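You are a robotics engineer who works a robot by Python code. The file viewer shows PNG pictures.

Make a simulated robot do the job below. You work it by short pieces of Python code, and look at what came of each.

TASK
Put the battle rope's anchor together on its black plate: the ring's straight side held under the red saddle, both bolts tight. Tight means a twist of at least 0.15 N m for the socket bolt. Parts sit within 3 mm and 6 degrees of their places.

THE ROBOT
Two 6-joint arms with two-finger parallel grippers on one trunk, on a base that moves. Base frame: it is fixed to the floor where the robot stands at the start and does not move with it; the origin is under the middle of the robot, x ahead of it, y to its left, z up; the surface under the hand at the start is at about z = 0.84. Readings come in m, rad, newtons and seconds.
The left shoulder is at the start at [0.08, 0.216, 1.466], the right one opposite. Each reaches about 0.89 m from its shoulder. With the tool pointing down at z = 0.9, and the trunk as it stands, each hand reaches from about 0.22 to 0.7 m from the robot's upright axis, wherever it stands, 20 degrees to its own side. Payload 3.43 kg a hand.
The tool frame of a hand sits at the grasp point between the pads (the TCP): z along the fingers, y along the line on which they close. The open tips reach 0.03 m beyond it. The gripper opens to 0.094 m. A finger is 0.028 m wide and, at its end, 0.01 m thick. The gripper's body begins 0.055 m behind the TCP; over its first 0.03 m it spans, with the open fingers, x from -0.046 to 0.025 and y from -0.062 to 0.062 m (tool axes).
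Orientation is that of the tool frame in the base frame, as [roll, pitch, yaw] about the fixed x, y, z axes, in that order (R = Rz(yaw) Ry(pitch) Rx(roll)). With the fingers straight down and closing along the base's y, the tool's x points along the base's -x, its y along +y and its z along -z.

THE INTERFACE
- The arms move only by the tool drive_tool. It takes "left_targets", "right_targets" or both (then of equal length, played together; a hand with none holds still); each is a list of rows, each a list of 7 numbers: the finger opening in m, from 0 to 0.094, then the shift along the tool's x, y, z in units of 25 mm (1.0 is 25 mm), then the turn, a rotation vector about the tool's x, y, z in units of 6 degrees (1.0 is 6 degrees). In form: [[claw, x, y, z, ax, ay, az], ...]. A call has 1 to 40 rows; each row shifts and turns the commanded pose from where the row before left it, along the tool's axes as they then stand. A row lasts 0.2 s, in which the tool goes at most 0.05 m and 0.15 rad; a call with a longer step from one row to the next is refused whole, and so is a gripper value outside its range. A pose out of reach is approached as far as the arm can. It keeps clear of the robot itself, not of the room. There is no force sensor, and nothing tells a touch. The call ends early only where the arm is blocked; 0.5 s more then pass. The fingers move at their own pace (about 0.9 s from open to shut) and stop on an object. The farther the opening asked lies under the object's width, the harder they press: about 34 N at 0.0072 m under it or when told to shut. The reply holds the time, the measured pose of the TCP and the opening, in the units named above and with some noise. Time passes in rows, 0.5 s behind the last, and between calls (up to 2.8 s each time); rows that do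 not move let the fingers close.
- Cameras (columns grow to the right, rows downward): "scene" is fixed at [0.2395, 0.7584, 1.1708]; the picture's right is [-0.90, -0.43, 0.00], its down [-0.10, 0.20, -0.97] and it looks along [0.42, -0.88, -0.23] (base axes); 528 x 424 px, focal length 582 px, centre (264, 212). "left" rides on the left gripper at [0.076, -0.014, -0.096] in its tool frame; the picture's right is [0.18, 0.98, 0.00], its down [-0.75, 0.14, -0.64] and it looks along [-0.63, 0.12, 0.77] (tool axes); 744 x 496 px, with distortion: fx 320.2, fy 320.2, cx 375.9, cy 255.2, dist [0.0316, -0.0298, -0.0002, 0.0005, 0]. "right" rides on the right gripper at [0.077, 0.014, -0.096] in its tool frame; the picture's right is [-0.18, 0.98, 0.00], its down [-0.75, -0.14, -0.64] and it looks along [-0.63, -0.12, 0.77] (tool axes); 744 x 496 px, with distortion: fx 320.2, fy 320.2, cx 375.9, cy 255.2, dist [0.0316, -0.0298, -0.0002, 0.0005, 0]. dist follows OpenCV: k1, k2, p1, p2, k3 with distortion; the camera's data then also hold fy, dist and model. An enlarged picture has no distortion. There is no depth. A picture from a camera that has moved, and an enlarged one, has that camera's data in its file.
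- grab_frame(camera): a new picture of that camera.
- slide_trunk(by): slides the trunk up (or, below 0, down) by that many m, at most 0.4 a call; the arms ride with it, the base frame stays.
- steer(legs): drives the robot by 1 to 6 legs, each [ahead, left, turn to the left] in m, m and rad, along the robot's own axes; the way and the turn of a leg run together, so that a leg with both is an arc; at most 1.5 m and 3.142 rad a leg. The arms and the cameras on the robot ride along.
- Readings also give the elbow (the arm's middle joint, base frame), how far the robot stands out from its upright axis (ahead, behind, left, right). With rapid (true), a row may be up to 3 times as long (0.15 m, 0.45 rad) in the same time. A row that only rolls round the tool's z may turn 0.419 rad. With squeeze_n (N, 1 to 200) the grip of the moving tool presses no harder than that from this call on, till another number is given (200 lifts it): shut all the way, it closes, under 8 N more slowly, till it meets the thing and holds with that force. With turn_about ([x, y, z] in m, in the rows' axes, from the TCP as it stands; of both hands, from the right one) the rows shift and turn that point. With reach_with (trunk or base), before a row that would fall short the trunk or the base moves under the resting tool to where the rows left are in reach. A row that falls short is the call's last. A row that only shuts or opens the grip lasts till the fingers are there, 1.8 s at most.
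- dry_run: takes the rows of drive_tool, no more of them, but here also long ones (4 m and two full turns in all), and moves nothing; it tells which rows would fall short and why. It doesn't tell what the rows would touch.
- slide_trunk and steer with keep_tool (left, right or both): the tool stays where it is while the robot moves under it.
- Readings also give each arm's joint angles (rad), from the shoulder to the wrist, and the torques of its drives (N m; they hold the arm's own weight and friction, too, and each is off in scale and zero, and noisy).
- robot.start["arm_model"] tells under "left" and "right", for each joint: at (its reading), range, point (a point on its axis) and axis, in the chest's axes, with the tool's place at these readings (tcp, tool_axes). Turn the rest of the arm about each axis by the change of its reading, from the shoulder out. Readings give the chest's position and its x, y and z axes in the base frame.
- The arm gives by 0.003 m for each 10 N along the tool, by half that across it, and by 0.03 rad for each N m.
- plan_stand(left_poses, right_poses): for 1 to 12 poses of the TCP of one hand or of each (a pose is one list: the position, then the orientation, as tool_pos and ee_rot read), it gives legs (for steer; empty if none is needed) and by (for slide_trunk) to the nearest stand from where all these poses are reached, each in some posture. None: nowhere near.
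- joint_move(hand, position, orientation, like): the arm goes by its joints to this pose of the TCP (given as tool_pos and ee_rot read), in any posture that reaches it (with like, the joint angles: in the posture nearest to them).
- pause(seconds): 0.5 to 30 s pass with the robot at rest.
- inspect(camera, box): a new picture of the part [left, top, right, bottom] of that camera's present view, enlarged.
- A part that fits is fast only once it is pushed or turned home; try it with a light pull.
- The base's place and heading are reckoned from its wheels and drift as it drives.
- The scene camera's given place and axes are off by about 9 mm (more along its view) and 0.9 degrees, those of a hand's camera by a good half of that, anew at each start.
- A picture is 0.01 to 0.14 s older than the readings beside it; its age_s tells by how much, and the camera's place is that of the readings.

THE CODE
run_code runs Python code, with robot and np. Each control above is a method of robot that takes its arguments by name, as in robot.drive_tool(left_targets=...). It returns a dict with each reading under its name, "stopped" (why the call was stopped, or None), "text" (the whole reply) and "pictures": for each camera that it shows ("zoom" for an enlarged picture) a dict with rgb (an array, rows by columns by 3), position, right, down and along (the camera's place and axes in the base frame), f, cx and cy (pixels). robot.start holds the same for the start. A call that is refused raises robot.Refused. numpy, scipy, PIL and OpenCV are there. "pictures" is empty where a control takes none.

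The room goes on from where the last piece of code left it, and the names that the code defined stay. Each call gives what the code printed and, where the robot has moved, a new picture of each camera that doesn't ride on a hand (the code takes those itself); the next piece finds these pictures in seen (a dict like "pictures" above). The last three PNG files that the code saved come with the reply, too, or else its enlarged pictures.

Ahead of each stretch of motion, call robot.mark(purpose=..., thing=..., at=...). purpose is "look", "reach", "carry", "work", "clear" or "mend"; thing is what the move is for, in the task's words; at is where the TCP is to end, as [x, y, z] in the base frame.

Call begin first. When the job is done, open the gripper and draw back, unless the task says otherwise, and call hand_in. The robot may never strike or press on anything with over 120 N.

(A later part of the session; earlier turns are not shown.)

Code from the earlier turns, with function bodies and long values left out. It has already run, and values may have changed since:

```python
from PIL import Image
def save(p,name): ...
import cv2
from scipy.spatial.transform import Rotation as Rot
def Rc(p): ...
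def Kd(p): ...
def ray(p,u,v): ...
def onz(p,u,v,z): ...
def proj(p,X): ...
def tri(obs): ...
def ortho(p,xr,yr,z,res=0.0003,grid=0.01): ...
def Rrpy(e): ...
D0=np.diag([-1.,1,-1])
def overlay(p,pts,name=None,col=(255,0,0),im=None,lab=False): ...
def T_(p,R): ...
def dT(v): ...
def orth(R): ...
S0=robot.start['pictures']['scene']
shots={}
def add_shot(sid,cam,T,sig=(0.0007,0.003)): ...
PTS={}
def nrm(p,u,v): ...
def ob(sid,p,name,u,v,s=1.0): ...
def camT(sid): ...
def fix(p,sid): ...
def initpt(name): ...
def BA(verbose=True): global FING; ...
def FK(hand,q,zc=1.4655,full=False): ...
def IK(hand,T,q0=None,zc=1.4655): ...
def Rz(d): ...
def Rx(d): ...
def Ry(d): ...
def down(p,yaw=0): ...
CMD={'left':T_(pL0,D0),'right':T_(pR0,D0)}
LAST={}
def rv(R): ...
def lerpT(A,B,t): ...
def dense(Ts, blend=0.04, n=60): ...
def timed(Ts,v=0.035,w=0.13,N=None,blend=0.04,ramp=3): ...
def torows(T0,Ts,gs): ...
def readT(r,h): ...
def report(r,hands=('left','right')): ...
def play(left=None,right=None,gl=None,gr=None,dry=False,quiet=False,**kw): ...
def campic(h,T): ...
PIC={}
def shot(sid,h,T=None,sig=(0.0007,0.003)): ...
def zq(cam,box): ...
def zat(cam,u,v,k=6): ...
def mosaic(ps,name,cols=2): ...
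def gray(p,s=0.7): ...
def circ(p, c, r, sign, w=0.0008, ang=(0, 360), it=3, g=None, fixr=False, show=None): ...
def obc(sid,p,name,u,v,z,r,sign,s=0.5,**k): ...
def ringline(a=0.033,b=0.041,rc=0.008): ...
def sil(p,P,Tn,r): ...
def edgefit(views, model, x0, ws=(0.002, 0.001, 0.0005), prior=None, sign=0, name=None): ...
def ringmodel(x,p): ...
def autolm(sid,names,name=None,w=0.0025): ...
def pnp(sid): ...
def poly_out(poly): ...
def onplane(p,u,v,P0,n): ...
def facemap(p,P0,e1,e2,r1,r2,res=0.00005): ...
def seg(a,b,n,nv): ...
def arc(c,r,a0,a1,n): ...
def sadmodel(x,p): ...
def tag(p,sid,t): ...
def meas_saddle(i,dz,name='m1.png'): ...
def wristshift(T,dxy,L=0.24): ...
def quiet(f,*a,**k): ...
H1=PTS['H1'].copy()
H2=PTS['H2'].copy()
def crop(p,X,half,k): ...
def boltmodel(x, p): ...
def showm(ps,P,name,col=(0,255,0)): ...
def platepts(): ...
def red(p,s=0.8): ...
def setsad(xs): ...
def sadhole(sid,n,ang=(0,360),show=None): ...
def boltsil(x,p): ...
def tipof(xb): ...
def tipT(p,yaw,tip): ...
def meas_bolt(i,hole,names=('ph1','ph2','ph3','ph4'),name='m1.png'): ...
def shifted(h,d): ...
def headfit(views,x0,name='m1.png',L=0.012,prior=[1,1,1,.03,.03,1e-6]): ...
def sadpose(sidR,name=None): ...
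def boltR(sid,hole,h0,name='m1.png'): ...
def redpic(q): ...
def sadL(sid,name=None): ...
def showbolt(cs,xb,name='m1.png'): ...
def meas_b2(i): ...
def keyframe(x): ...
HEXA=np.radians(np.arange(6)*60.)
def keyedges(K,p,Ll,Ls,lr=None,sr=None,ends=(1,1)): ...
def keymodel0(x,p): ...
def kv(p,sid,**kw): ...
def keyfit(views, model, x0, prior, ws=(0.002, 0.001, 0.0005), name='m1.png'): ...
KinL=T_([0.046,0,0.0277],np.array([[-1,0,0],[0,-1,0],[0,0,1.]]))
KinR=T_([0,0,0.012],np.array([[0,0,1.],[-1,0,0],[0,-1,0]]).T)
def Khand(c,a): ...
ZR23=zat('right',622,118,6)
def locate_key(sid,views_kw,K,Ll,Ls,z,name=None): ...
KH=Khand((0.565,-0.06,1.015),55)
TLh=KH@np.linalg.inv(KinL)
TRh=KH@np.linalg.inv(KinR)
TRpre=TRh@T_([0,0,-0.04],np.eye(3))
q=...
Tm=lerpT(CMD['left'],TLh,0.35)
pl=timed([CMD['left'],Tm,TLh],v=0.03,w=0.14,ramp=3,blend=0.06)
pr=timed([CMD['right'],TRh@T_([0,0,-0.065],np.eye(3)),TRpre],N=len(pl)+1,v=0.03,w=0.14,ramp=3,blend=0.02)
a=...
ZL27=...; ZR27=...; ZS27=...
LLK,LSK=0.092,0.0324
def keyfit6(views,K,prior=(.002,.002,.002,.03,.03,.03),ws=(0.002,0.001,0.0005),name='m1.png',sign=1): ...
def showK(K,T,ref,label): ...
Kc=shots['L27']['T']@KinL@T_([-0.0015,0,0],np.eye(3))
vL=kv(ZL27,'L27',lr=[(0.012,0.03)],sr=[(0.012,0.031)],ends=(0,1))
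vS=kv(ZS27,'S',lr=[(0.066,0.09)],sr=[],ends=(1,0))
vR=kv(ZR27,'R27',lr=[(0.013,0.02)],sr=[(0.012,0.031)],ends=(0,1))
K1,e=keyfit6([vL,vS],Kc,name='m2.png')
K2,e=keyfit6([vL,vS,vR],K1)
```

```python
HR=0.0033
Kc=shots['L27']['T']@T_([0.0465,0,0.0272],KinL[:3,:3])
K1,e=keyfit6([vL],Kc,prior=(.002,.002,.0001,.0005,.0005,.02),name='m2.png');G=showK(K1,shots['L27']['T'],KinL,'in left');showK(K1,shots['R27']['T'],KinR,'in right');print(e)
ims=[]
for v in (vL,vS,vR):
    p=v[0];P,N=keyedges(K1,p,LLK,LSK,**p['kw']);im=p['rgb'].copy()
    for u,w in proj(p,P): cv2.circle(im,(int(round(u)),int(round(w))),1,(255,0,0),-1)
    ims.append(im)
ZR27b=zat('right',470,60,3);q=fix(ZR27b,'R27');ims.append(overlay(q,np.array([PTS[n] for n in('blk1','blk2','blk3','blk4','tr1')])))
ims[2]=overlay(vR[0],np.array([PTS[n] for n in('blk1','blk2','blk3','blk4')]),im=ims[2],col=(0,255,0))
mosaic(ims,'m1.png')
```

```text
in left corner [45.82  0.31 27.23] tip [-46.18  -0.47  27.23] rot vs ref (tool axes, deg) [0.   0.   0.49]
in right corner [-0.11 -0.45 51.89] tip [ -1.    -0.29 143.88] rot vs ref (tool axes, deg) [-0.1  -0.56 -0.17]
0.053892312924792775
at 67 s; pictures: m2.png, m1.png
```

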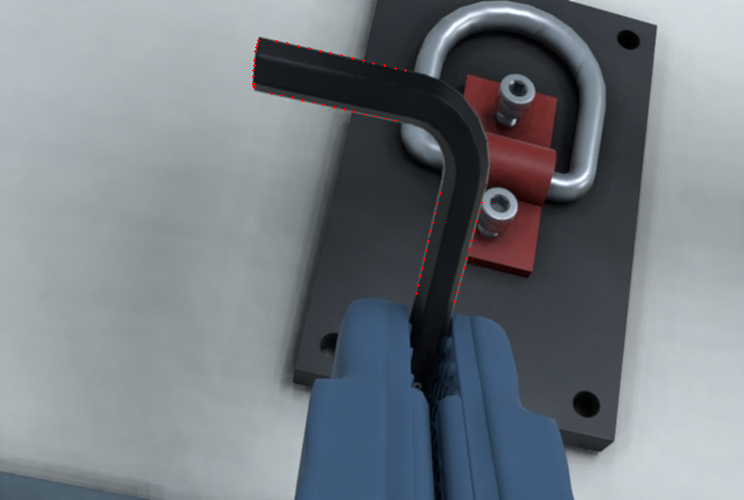

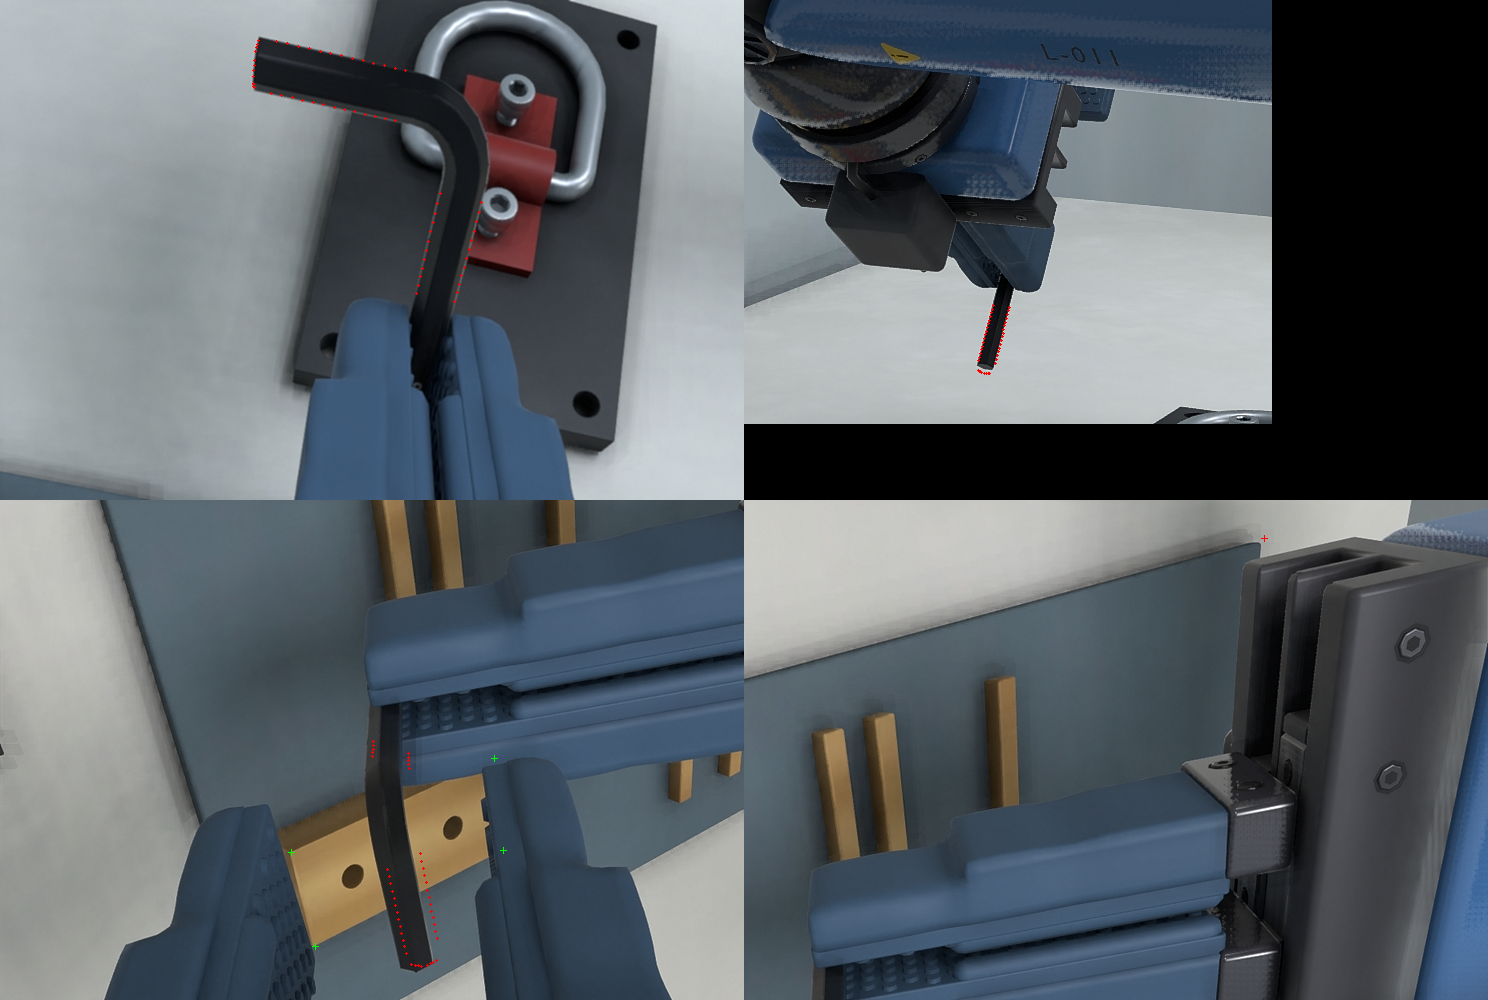

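```python
T1=CMD['right']@T_([-0.0002,-0.0013,0.040],Rot.from_rotvec([0,np.radians(-0.4),0]).as_matrix())
robot.mark(purpose='reach',thing='hex key',at=list(map(float,T1[:3,3])))
pr=timed([CMD['right'],T1],v=0.01,ramp=2.5)
play(right=pr,dry=True)
r=play(right=pr,gr=list(np.linspace(0.026,0.018,len(pr))));report(r,('left',))
shot('L28','left');shot('R28','right');ZL28=zat('left',370,110,2.5);ZR28=zat('right',370,190,3)
mosaic([ZL28,ZR28],'m1.png')
```

```text
7 rows: every row is in reach
t 68.6 stopped None chest [0.0006, -0.0006, 1.4647]
  right pos [ 0.5662 -0.067   1.0232] err mm [ 1.   0.9 -0.9] rot err deg [ 0.27 -0.13  0.08] grip 0.0177 
     q [-0.063, 0.382, 0.0, 1.457, 0.625, -1.747, 0.204] tq [-0.22, 17.77, 0.73, 6.58, 0.49, 0.03, -0.03]
t 68.6 stopped None chest [0.0006, -0.0006, 1.4647]
  left pos [ 0.5662 -0.0118  0.9941] err mm [ 1.2 -0.9  0.9] rot err deg [ 0.22 -0.15 -0.25] grip 0.0058 
     q [-0.122, 0.389, 0.0, 1.199, 0.951, -1.48, 1.653] tq [0.07, 16.86, -0.18, 7.67, 0.96, 0.12, 0.02]
at 69 s; pictures: scene, m1.png
```

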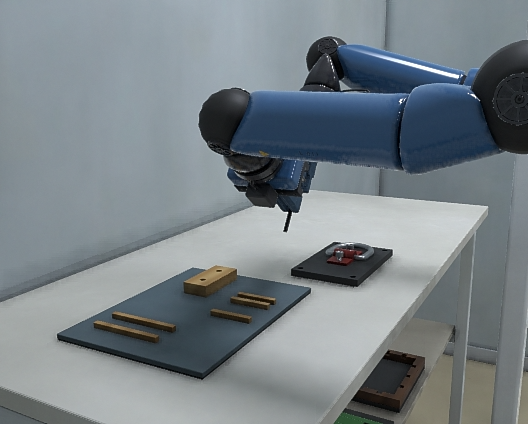

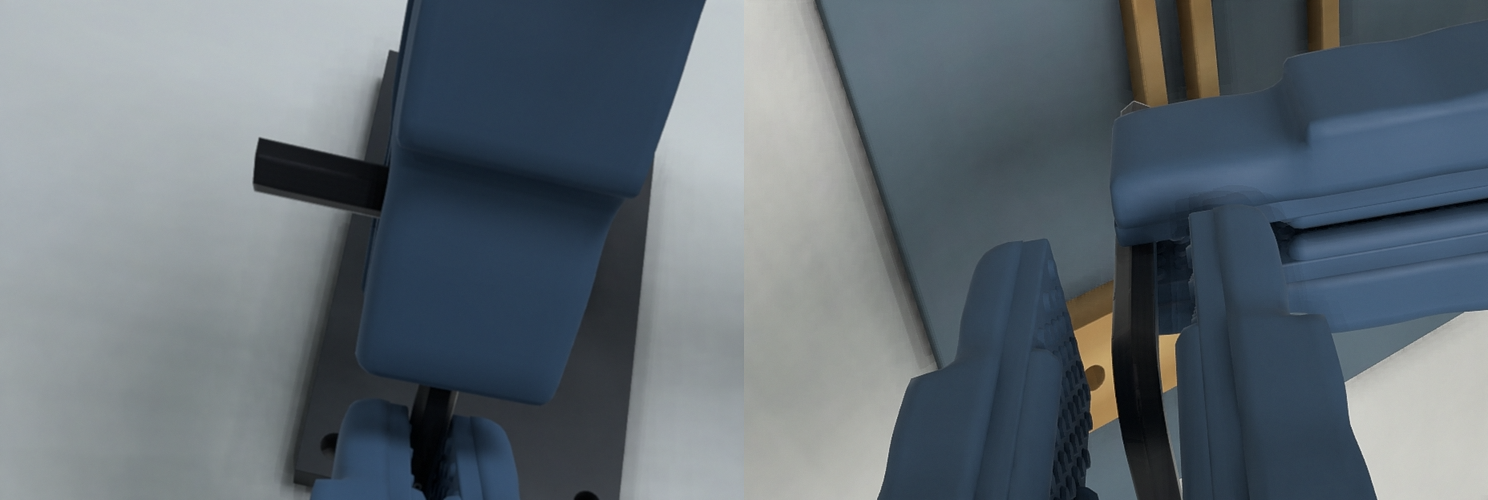

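```python
LLK=0.0906
ZR28b=zat('right',372,200,2)
vR=kv(ZR28b,'R28',lr=[(0.010,0.026)],sr=[(0.012,0.024)],ends=(1,0))
Kr,e=keyfit6([vR],shots['R28']['T']@KinR,prior=(.0005,.002,.002,.005,.005,.005),name='m2.png');showK(Kr,shots['R28']['T'],KinR,'in right');print(e)
Tr=CMD['right'];fp=np.array([[sx*0.0137,0.0177/2+yy,z] for sx in(1,-1) for yy in(0.0009,0.008) for z in(0.0299,0.01)])
shots['L28']['T']=shots['L27']['T'].copy()
overlay(fix(ZL28,'L28'),fp@Tr[:3,:3].T+Tr[:3,3],'m1.png')
```

```text
in right corner [-1.71 -0.6  11.97] tip [  0.06  -0.7  102.55] rot vs ref (tool axes, deg) [0.06 1.12 0.23]
0.03579065672974942
at 69 s; pictures: m2.png, m1.png
```

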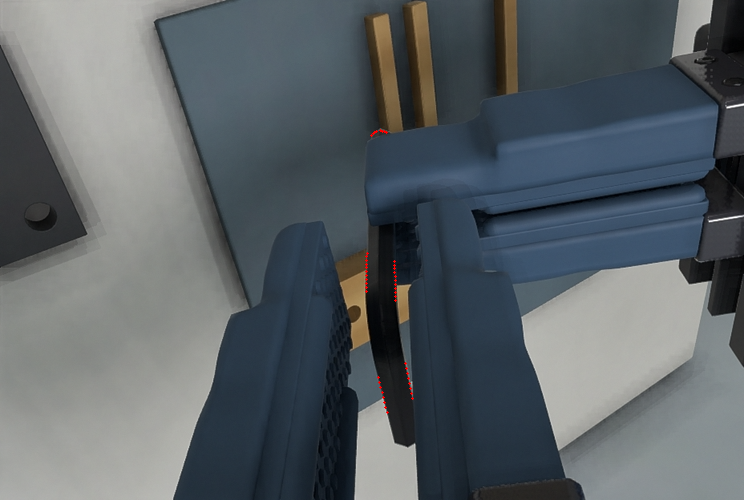

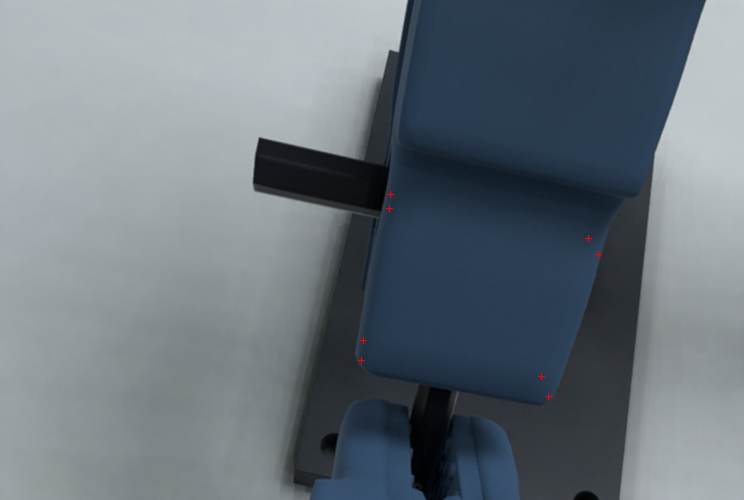

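```python
r=play(right=[CMD['right']],gr=0.0)
if 0.003<r['right_grip_width']<0.0075:
    robot.mark(purpose='clear',thing='hex key',at=list(map(float,(CMD['left']@[0,0,-0.07,1])[:3])))
    r=play(left=[CMD['left']],gl=0.024)
def topview(p,c,half=0.008,res=0.00004,gam=0.7):
    im=ortho(p,(c[0]-half,c[0]+half),(c[1]-half,c[1]+half),c[2],res=res,grid=0);return (255*(im/255.)**gam).astype(np.uint8)
def hexdraw(im,ang,af=0.0061,half=0.008,res=0.00004,col=(255,0,0),c=(0,0)):
    for a in np.radians(ang+60*np.arange(6)):
        x,y=np.array(c)+af/np.sqrt(3)*np.array([np.cos(a),np.sin(a)]);cv2.circle(im,(int((half-y)/res),int((half-x)/res)),3,col,-1)
    return im
ims=[topview(fix(p,s),Hc+[0,0,0.0191]) for Hc in(H1,H2) for p,s in((ZL27,'L27'),(ZR23,'R23'))]
Image.fromarray(np.hstack(ims)).save('m1.png')
shot('R29','right');save(zat('right',372,200,2),'m2.png')
```

```text
t 69.6 stopped None chest [0.0006, -0.0006, 1.4647]
  right pos [ 0.5669 -0.0674  1.0239] err mm [ 1.7  0.5 -0.2] rot err deg [ 0.27 -0.13  0.08] grip 0.005 
     q [-0.061, 0.384, 0.0, 1.457, 0.625, -1.749, 0.206] tq [-0.57, 17.21, 0.44, 6.58, 0.62, 0.06, 0.01]
t 70.4 stopped None chest [0.0006, -0.0006, 1.4647]
  left pos [ 0.5656 -0.0122  0.9938] err mm [ 0.6 -1.3  0.6] rot err deg [-0.    0.25 -0.08] grip 0.0239 
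     q [-0.122, 0.391, 0.0, 1.194, 0.956, -1.482, 1.655] tq [-0.27, 16.58, 0.13, 7.07, 0.9, 0.08, -0.02]
at 70 s; pictures: scene, m1.png, m2.png
```

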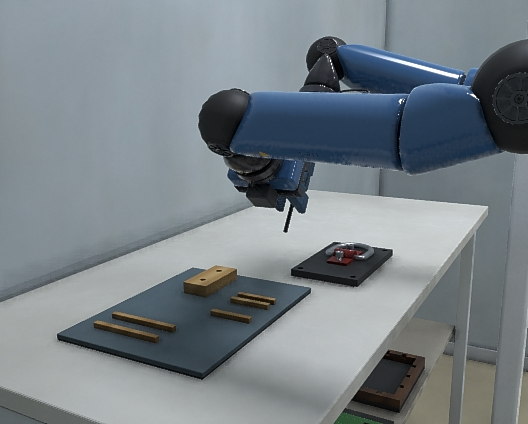

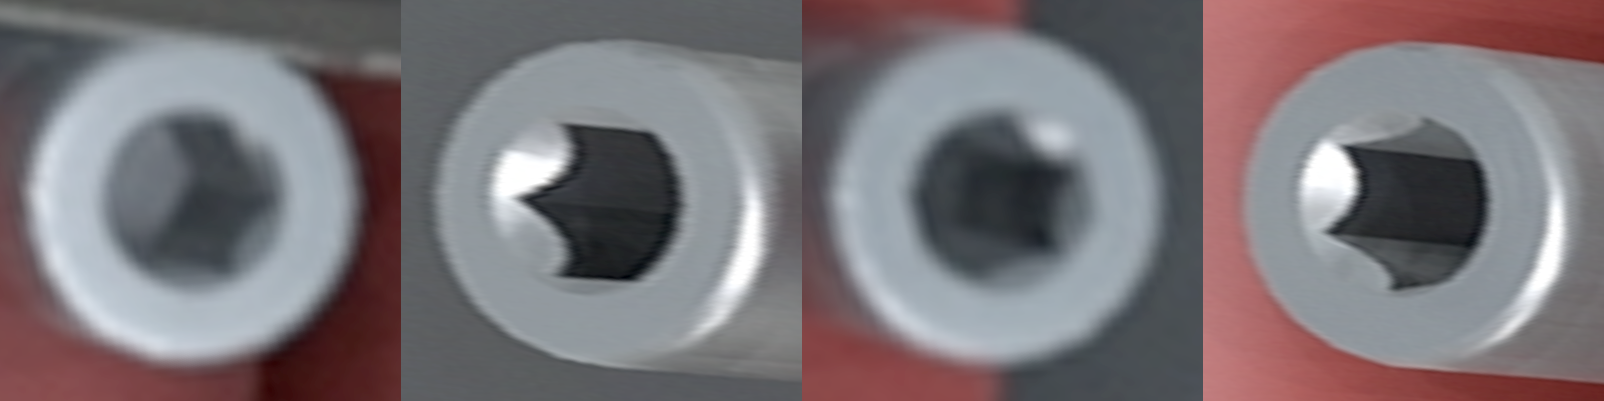

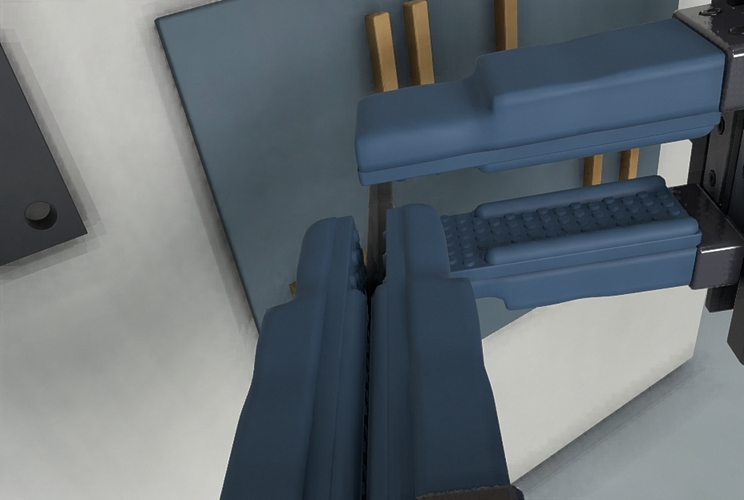

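```python
TLhand=CMD['left'].copy();TRhand=CMD['right'].copy()
KT=np.array([-0.0003,0,0.1015]);HT=0.0191
TLobs=CMD['left']@T_([0,0,-0.065],np.eye(3))
Th=tipT(H1+[0,0,HT+0.005],147,KT);Tu=tipT(H1+[0,0,HT+0.03],135,KT)
robot.mark(purpose='carry',thing='hex key',at=list(map(float,Th[:3,3])))
Tm=lerpT(CMD['right'],Tu,0.5);Tm[:3,3]=CMD['right'][:3,3]*0.35+Tu[:3,3]*0.65
pr=[CMD['right']]*2+timed([CMD['right'],Tm,Tu,Th],v=0.012,w=0.145,ramp=3,blend=0.012)
pl=timed([CMD['left'],TLobs],v=0.018,ramp=2)
a=robot.dry_run(left_targets=torows(CMD['left'],pl+[pl[-1]]*(len(pr)-len(pl)),[0.024]*len(pr)),right_targets=torows(CMD['right'],pr,[0]*len(pr)))['text'];print(len(pr),a)
for i in range(0,len(pr),2):
    L=pl[min(i,len(pl)-1)];tip=(pr[i]@np.r_[KT,1]);print(np.round(tip[:3],3),np.round((np.linalg.inv(L)@pr[i]@[0,0,0.058,1])[:3],3))
if a=='every row is in reach':
    r=play(left=pl,right=pr)
    shot('L30','left');shot('R30','right')
    ZL30=zat('left',*proj(fix(PIC['L30'],'L30'),H1+[0,0,0.03])[0],5);ZR30=zat('right',*proj(fix(PIC['R30'],'R30'),H1+[0,0,0.025])[0],6);ZS30=zat('scene',340,240,6)
    mosaic([PIC['R30'],ZR30,ZL30,ZS30],'m1.png')
```

```text
24 right hand would fall short: row 14 (row 14: joint 5 at its end (1 is at the shoulder); short by 0.006 m and 0.14 rad; another posture of the arm reaches the last pose; with reach_with the robot looks for a place from which the rows are in reach)
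[ 0.566 -0.01   0.941] [ 0.    -0.001  0.034]
[ 0.565 -0.012  0.94 ] [0.001 0.001 0.065]
[ 0.555 -0.024  0.937] [0.005 0.008 0.103]
[ 0.543 -0.043  0.931] [0.011 0.017 0.123]
[ 0.532 -0.063  0.926] [0.017 0.025 0.14 ]
[ 0.525 -0.084  0.92 ] [0.023 0.032 0.157]
[ 0.52  -0.103  0.915] [0.029 0.036 0.171]
[ 0.52  -0.119  0.911] [0.034 0.038 0.183]
[ 0.521 -0.134  0.908] [0.038 0.038 0.194]
[ 0.525 -0.147  0.904] [0.042 0.037 0.204]
[ 0.528 -0.156  0.896] [0.039 0.036 0.215]
[ 0.529 -0.157  0.881] [0.027 0.036 0.224]
at 70 s; pictures: scene
```

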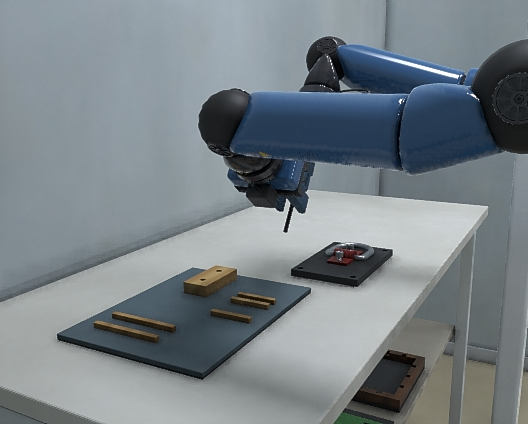

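```python
def ease(n,ramp=3):
    v=np.minimum(1,np.minimum(np.arange(n)+.7,np.arange(n)[::-1]+.5)/ramp);return np.cumsum(v)/v.sum()
def smooth(t): t=np.clip(t,0,1);return t*t*(3-2*t)
def standup(T0,tip1,yaw,n,kt,lift=0.03):
    z=T0[:3,2];ax=np.cross(z,[0,0,-1.]);ang=np.arcsin(np.linalg.norm(ax));ax/=np.linalg.norm(ax)
    Rv=Rot.from_rotvec(ax*ang).as_matrix()@T0[:3,:3];y0=np.degrees(np.arctan2(-Rv[1,0],-Rv[0,0]));tip0=(T0@np.r_[kt,1])[:3];out=[]
    for t in ease(n):
        a=smooth(t/0.85);R=Rot.from_rotvec(-ax*ang*(1-a)).as_matrix()@Rz(y0+(yaw-y0)*t)@D0
        p=tip0+(tip1-tip0)*a;p[2]=tip0[2]+(tip1[2]-tip0[2])*smooth(t)**1.6
        out.append(T_(p-R@kt,R))
    return out
pr=[CMD['right']]*2+standup(CMD['right'],H1+[0,0,HT+0.005],147,22,KT)
a=robot.dry_run(left_targets=torows(CMD['left'],pl+[pl[-1]]*(len(pr)-len(pl)),[0.024]*len(pr)),right_targets=torows(CMD['right'],pr,[0]*len(pr)))['text'];print(len(pr),a)
print('max turn',max(np.linalg.norm(r_[4:]) for r_ in torows(CMD['right'],pr,[0]*len(pr)))*np.radians(6))
for i in range(0,len(pr),2):
    L=pl[min(i,len(pl)-1)];tip=(pr[i]@np.r_[KT,1]);print(np.round(tip[:3],3),np.round((np.linalg.inv(L)@pr[i]@[0,0,0.058,1])[:3],3))
if a=='every row is in reach':
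    r=play(left=pl,right=pr)
    shot('L30','left');shot('R30','right')
    ZL30=zat('left',*proj(fix(PIC['L30'],'L30'),H1+[0,0,0.03])[0],5);ZR30=zat('right',*proj(fix(PIC['R30'],'R30'),H1+[0,0,0.025])[0],6);ZS30=zat('scene',340,240,6)
    mosaic([PIC['R30'],ZR30,ZL30,ZS30],'m1.png')
```

```text
24 every row is in reach
max turn 0.1450059965252773
[ 0.566 -0.01   0.941] [ 0.    -0.001  0.034]
[ 0.566 -0.01   0.941] [ 0.    -0.001  0.063]
[ 0.565 -0.014  0.941] [0.002 0.001 0.093]
[ 0.561 -0.029  0.939] [0.01  0.004 0.107]
[ 0.556 -0.051  0.936] [0.019 0.01  0.124]
[ 0.549 -0.077  0.929] [0.027 0.016 0.144]
[ 0.542 -0.104  0.92 ] [0.033 0.023 0.167]
[ 0.536 -0.128  0.909] [0.036 0.029 0.189]
[ 0.531 -0.147  0.897] [0.036 0.034 0.208]
[ 0.529 -0.156  0.887] [0.032 0.036 0.22 ]
[ 0.529 -0.157  0.88 ] [0.027 0.036 0.224]
[ 0.529 -0.157  0.879] [0.025 0.036 0.225]
t 75.5 stopped None chest [0.0006, -0.0005, 1.4647]
  left pos [0.5663 0.0423 1.0312] err mm [ 1.3 -0.   0.7] rot err deg [-0.    0.25 -0.08] grip 0.0239 
     q [-0.012, 0.374, 0.0, 1.342, 0.965, -1.648, 1.698] tq [-0.73, 15.19, -0.2, 7.57, 0.86, 0.24, 0.11]
  right pos [ 0.5296 -0.1564  0.9791] err mm [ 0.6  0.4 -1.1] rot err deg [-0.11  0.    0.11] grip 0.005 
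     q [-0.133, 0.29, 0.0, 1.578, -0.003, -1.868, -2.435] tq [0.57, 16.55, 0.19, 6.57, -0.06, -0.23, -0.12]
at 75 s; pictures: scene, m1.png
```

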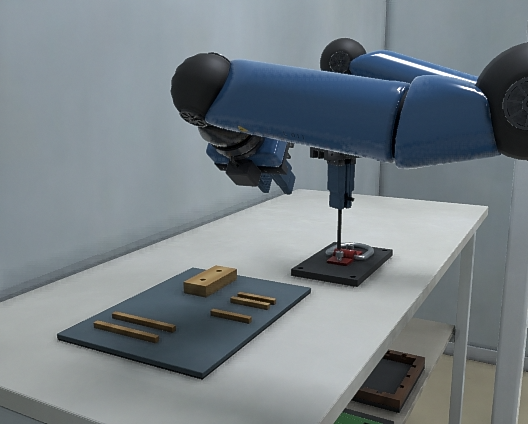

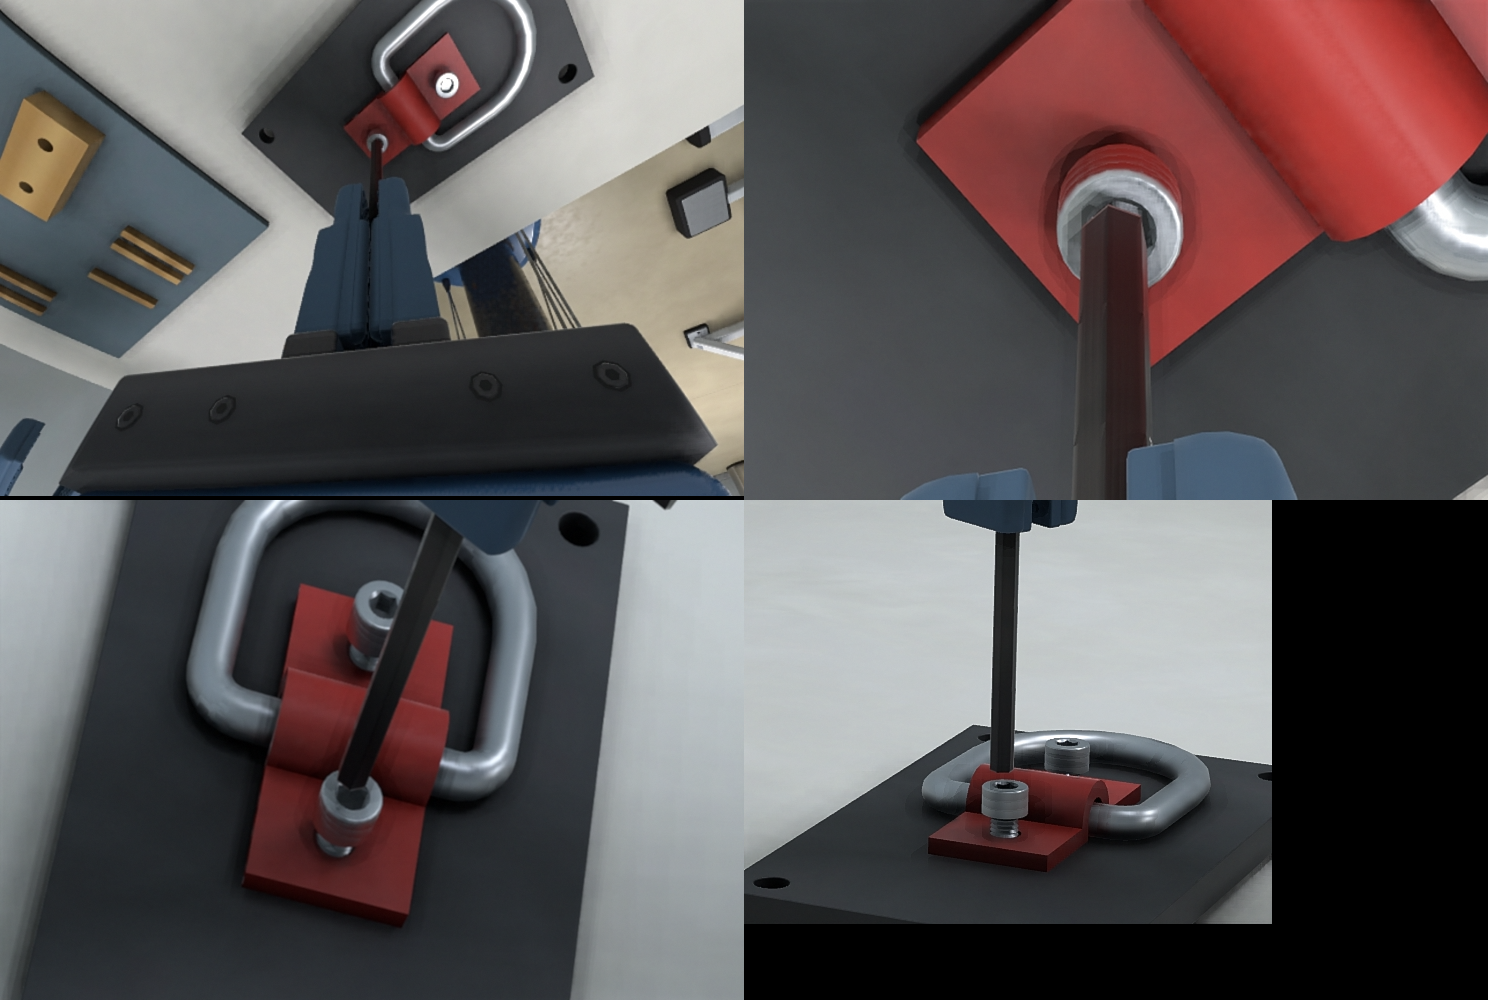

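```python
autolm('R30',['ph1','ph3'],w=0.004);autolm('L30',['ph1','ph2','ph3','ph4'],w=0.004)
zb=zat('right',60,150,3);save(zb,'m2.png')
pnp('R30');pnp('L30')
overlay(fix(zb,'R30'),np.array([PTS[n] for n in('blk1','blk2','blk3','blk4')]),'m2.png')
def keyviews(i,Kg):
    tip=(Kg@[LLK,0,0,1])[:3];vs=[]
    for cam,sid,k,up,lr in(('right',f'R{i}',6,0.012,[(0.068,0.089)]),('left',f'L{i}',6,0.02,[(0.045,0.089)]),('scene','S',6,0.03,[(0.025,0.089)])):
        base=fix(S0 if cam=='scene' else PIC[sid],sid);vs.append(kv(zat(cam,*proj(base,tip+[0,0,up])[0],k),sid,lr=lr,sr=[],ends=(1,0)))
    return vs
Kg=shots['R30']['T']@T_([-0.0005,0,0.011],KinR[:3,:3]);vs=keyviews(30,Kg)
Kf,e=keyfit6(vs,Kg,prior=(.002,.002,.0003,.02,.03,.01),name='m1.png',sign=0);G=showK(Kf,shots['R30']['T'],KinR,'in right');print(e,'tip-H1',((Kf@[LLK,0,0,1])[:3]-H1)*1e3,'axis',Kf[:3,0])
```

```text
R30 ph1 [-0.42 -0.15  0.  ] 5.11 0.065 True
R30 ph3 [-0.98  0.32  0.  ] 5.33 0.033 True
L30 ph1 [1.33 1.01 0.  ] 5.09 0.033 True
L30 ph2 [1.23 1.7  0.  ] 5.01 0.018 True
L30 ph3 [1.85 2.04 0.  ] 5.01 0.02 True
L30 ph4 [1.78 1.35 0.  ] 5.12 0.033 True
R30 tool minus commanded, mm [ 0.44 -0.17  0.11] deg [ 0.02 -0.08  0.19] res [-0.   0.2  0.  -0.2]
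L30 tool minus commanded, mm [-0.74 -0.37  0.61] deg [-0.07  0.21  0.02] res [-0.1  0.1 -0.6 -0.1  0.4  0.4  0.5 -0.5]
in right corner [ 0.49 -0.63 11.18] tip [  0.1   -0.4  101.78] rot vs ref (tool axes, deg) [-0.16 -0.24  5.23]
0.03242892280217984 tip-H1 [ 1.1315 -0.0199 23.9303] axis [-0.0035  0.0004 -1.    ]
at 75 s; pictures: m2.png, m1.png
```

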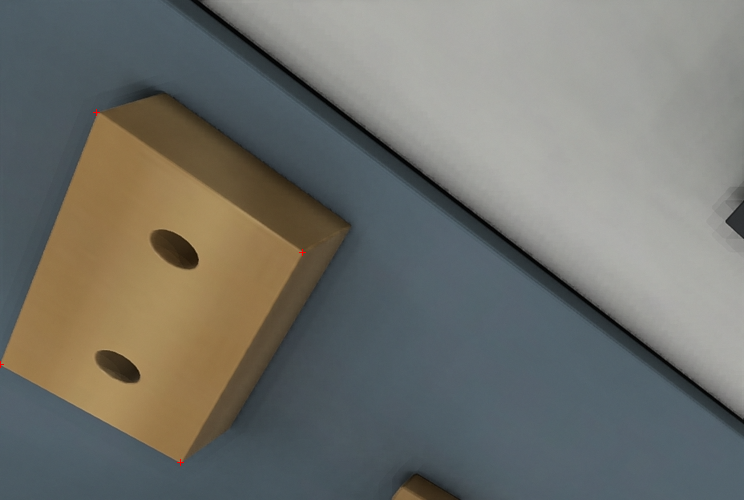

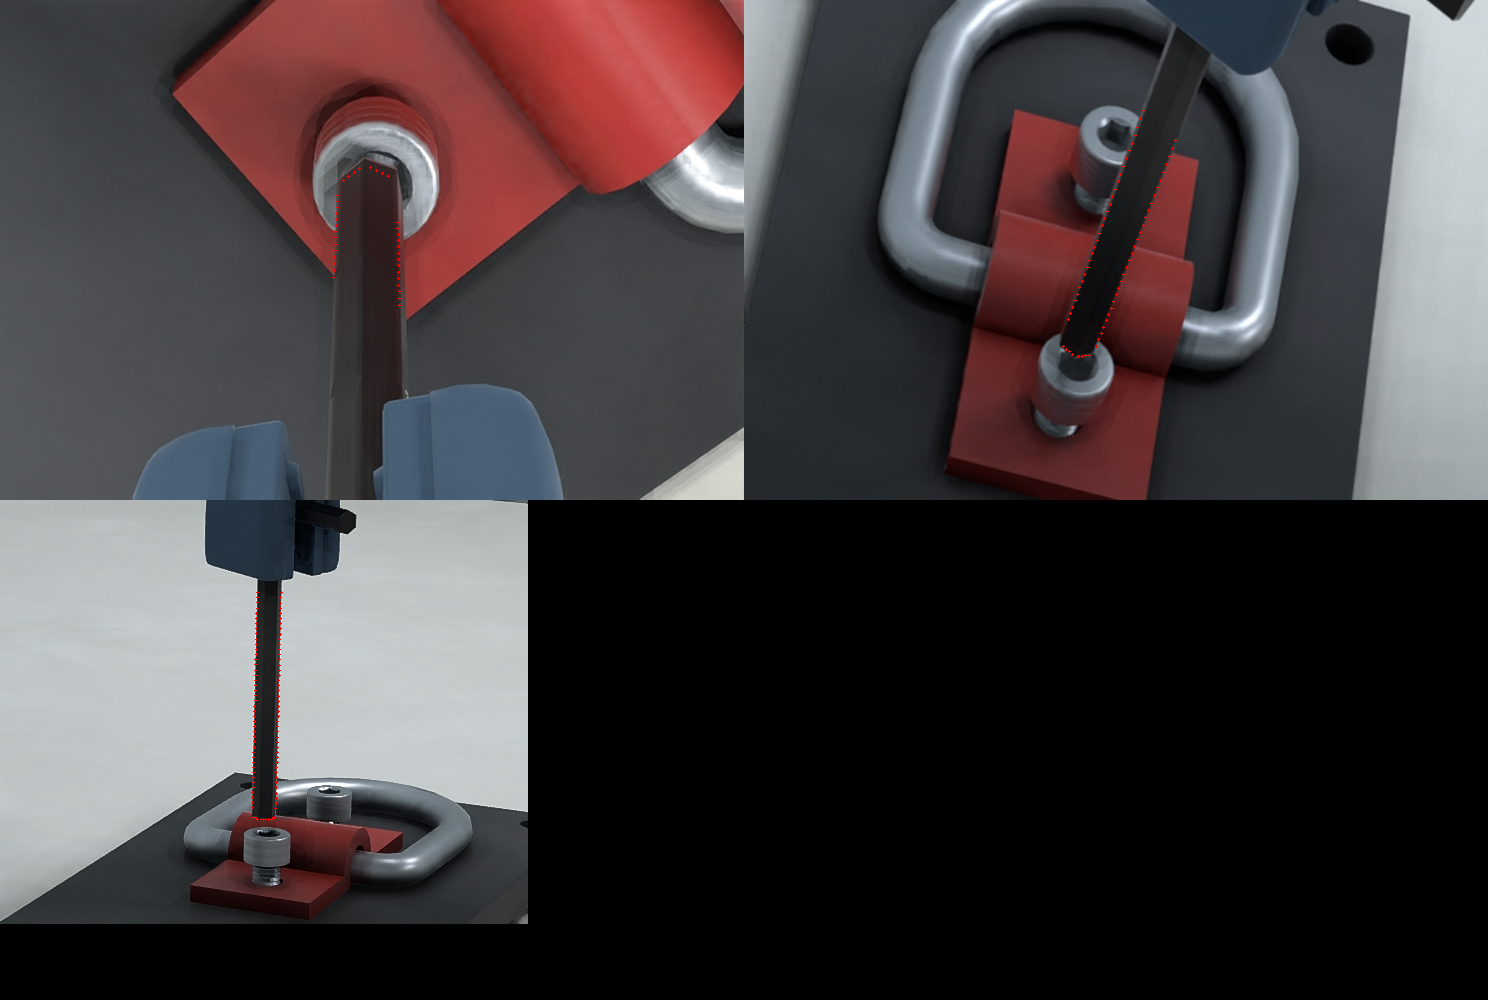

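```python
HR=0.00345
for sid,p,n,u,v in [('R30',zb,'blk4',97,113),('R30',zb,'blk1',302,253),('R30',zb,'blk2',181,462)]: ob(sid,p,n,u,v,1.5)
pnp('R30')
def keyviews(i,Kg):
    tip=(Kg@[LLK,0,0,1])[:3];vs=[]
    for cam,sid,k,up,lr in(('right',f'R{i}',6,0.012,[(0.045,0.089)]),('left',f'L{i}',6,0.02,[(0.045,0.089)]),('scene','S',6,0.03,[(0.025,0.089)])):
        base=fix(S0 if cam=='scene' else PIC[sid],sid);vs.append(kv(zat(cam,*proj(base,tip+[0,0,up])[0],k),sid,lr=lr,sr=[],ends=(1,0)))
    return vs
def showtip(vs,K,name='m1.png',extra=None):
    tip=(K@[LLK,0,0,1])[:3];cs=[crop(v[0],tip-[0,0,0.003],h,k) for v,(h,k) in zip(vs,((100,2.5),(62.5,4),(41.7,6)))]
    V=np.array([[LLK,HR*np.cos(a),HR*np.sin(a),1] for a in HEXA]);V=np.vstack([V[i]*(1-t)+V[(i+1)%6]*t for i in range(6) for t in(0,.25,.5,.75)])
    P=(V@K.T)[:,:3]
    for c in cs: c['rgb']=(255*(c['rgb'][:500,:500]/255.)**0.7).astype(np.uint8)
    showm(cs,P if extra is None else np.vstack([P,extra]),name)
Kg=shots['R30']['T']@T_([0.0007,-0.0004,0.0112],KinR[:3,:3]);vs=keyviews(30,Kg)
Kf,e=keyfit6(vs,Kg,prior=(.002,.002,.0005,.0005,.03,.01),ws=(0.001,0.0005,0.0003),name='m2.png',sign=0);G=showK(Kf,shots['R30']['T'],KinR,'in right');print(e,'tip-H1',((Kf@[LLK,0,0,1])[:3]-H1)*1e3,'axis',Kf[:3,0])
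th=np.linspace(0,2*np.pi,36,endpoint=False);CIRC=np.c_[np.cos(th),np.sin(th),0*th]
showtip(vs,Kf,extra=H1+[0,0,HT]+0.0063*CIRC)
```

```text
R30 tool minus commanded, mm [ 0.44 -0.24  0.11] deg [ 0.04 -0.08  0.17] res [ 0.   0.5 -0.  -0.3 -0.2 -0.3  0.3 -0.2 -0.1 -0.1]
in right corner [ 0.43 -0.7  11.48] tip [  0.59  -0.1  102.08] rot vs ref (tool axes, deg) [-0.38  0.1   0.  ]
0.035111552724427474 tip-H1 [ 1.3884 -0.5742 23.6365] axis [-0.0007 -0.0058 -1.    ]
at 75 s; pictures: m2.png, m1.png
```

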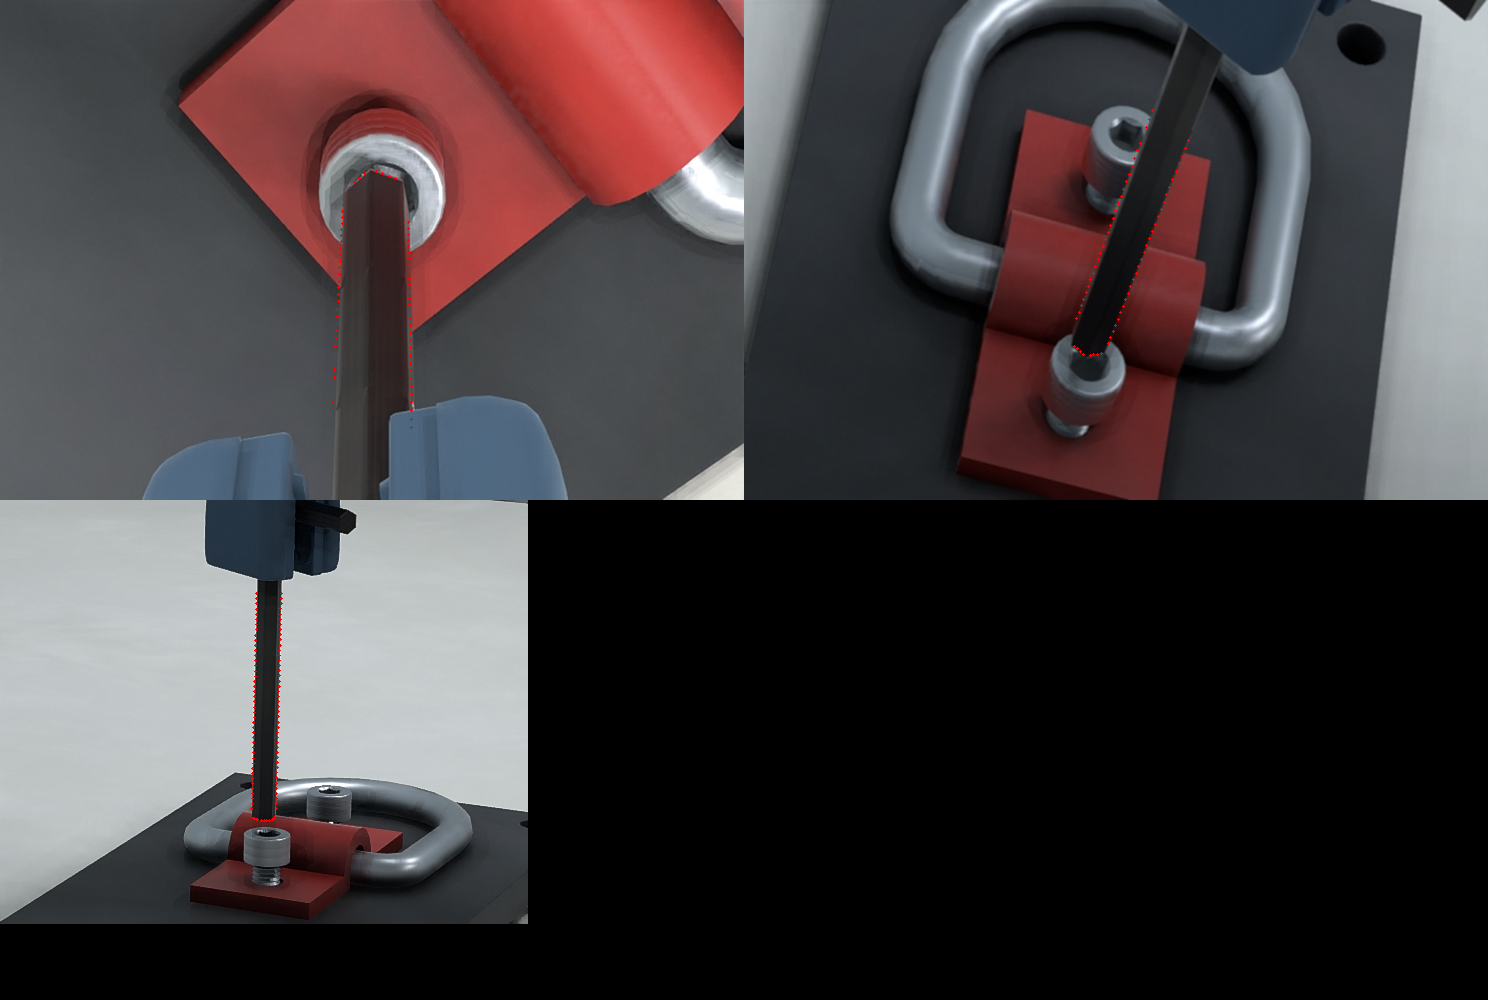

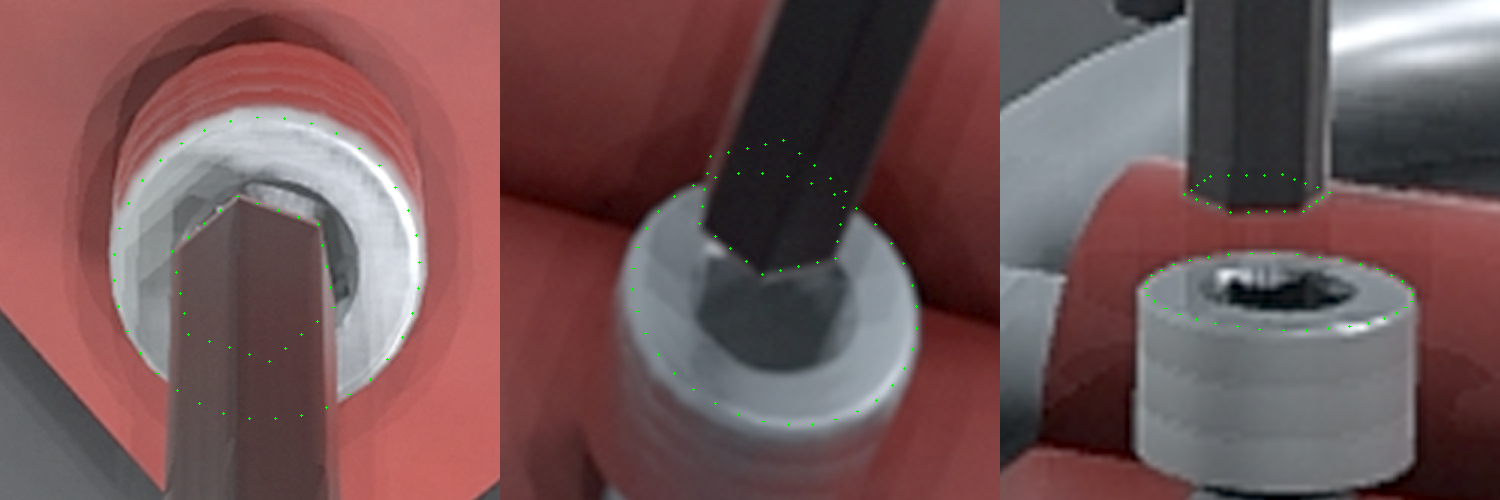

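```python
KinR2=G.copy();KT=(G@[LLK,0,0,1])[:3]
def meas_key(i,Hc,ht,refit=True,names=('ph1','ph2','ph3','ph4')):
    global KinR2,KT
    shot(f'L{i}','left');shot(f'R{i}','right')
    quiet(autolm,f'R{i}',names,w=0.003);quiet(autolm,f'L{i}',['ph1','ph2','ph3','ph4'],w=0.003);pnp(f'R{i}');quiet(pnp,f'L{i}')
    Kg=shots[f'R{i}']['T']@KinR2;vs=keyviews(i,Kg)
    if refit:
        Kg,e=keyfit6(vs,Kg,prior=(.001,.001,.0005,.0005,.01,.01),ws=(0.0008,0.0004,0.0003),name=None,sign=0);showK(Kg,shots[f'R{i}']['T'],KinR,'  key in right')
    tip=(Kg@[LLK,0,0,1])[:3];print('  tip - head top',np.round((tip-Hc-[0,0,ht])*1e3,2))
    showtip(vs,Kg,extra=Hc+[0,0,ht]+0.0063*CIRC);return Kg
robot.mark(purpose='work',thing='second bolt',at=list(map(float,H1+[0,0,HT-0.004+KT[2]])))
T1=tipT(H1+[-0.0002,0.0001,HT+0.0008],147,KT);T0_=CMD['right'].copy()
Ta=T1.copy();Ta[2,3]=T0_[2,3]-0.001
r=play(right=[Ta,lerpT(Ta,T1,0.4),lerpT(Ta,T1,0.8),T1,T1])
Kg=meas_key(31,H1,HT)
```

```text
t 76.5 stopped None chest [0.0006, -0.0006, 1.4647]
  right pos [ 0.5296 -0.1563  0.9753] err mm [ 1.6  0.  -1.2] rot err deg [-0.19 -0.02 -0.12] grip 0.005 
     q [-0.131, 0.288, 0.0, 1.569, -0.003, -1.857, -2.435] tq [0.3, 15.96, 0.51, 7.44, -0.01, -0.11, -0.03]
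R31 tool minus commanded, mm [ 1.13 -0.95  0.04] deg [-0.09 -0.11  0.1 ] res [-0.1 -0.   0.1 -0.2]
  key in right corner [ 0.93 -0.18 11.45] tip [  0.53  -0.05 102.05] rot vs ref (tool axes, deg) [-0.08 -0.25  0.  ]
  tip - head top [ 1.05 -1.02  0.87]
at 77 s; pictures: scene, m1.png
```

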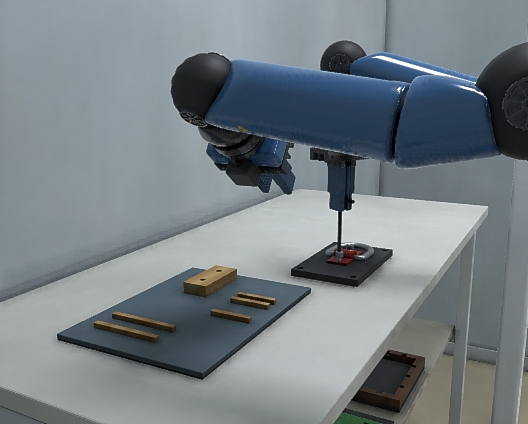

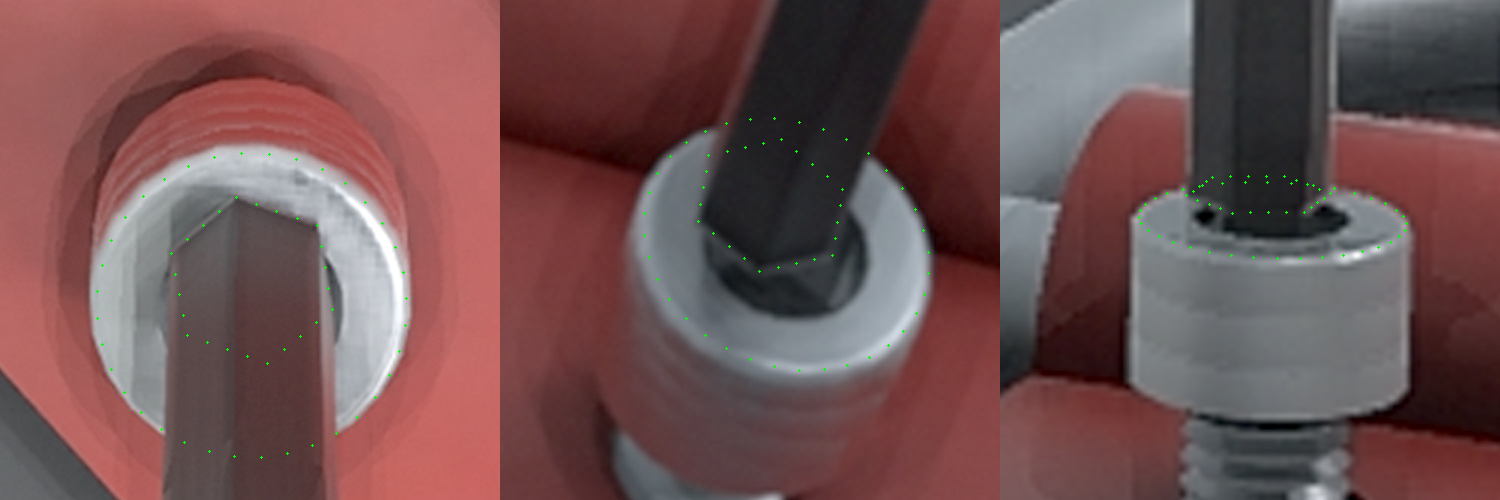

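```python
T1=shifted('right',[-0.7,0.65,-0.3])
r=play(right=[T1,T1,T1])
Kg=meas_key(32,H1,HT)
```

```text
t 77.2 stopped None chest [0.0006, -0.0006, 1.4647]
  right pos [ 0.5287 -0.1563  0.976 ] err mm [ 1.4 -0.6 -0.2] rot err deg [-0.19 -0.02 -0.12] grip 0.005 
     q [-0.133, 0.284, 0.0, 1.573, -0.003, -1.857, -2.433] tq [0.36, 16.0, 0.32, 6.71, 0.05, -0.08, -0.02]
R32 tool minus commanded, mm [ 0.78 -1.04 -0.16] deg [-0.1  -0.08  0.12] res [ 0.   0.   0.  -0.2]
  key in right corner [ 0.83 -0.16 11.94] tip [  0.53  -0.05 102.53] rot vs ref (tool axes, deg) [-0.07 -0.19  0.  ]
  tip - head top [-0.05 -0.48 -0.11]
at 77 s; pictures: scene, m1.png
```

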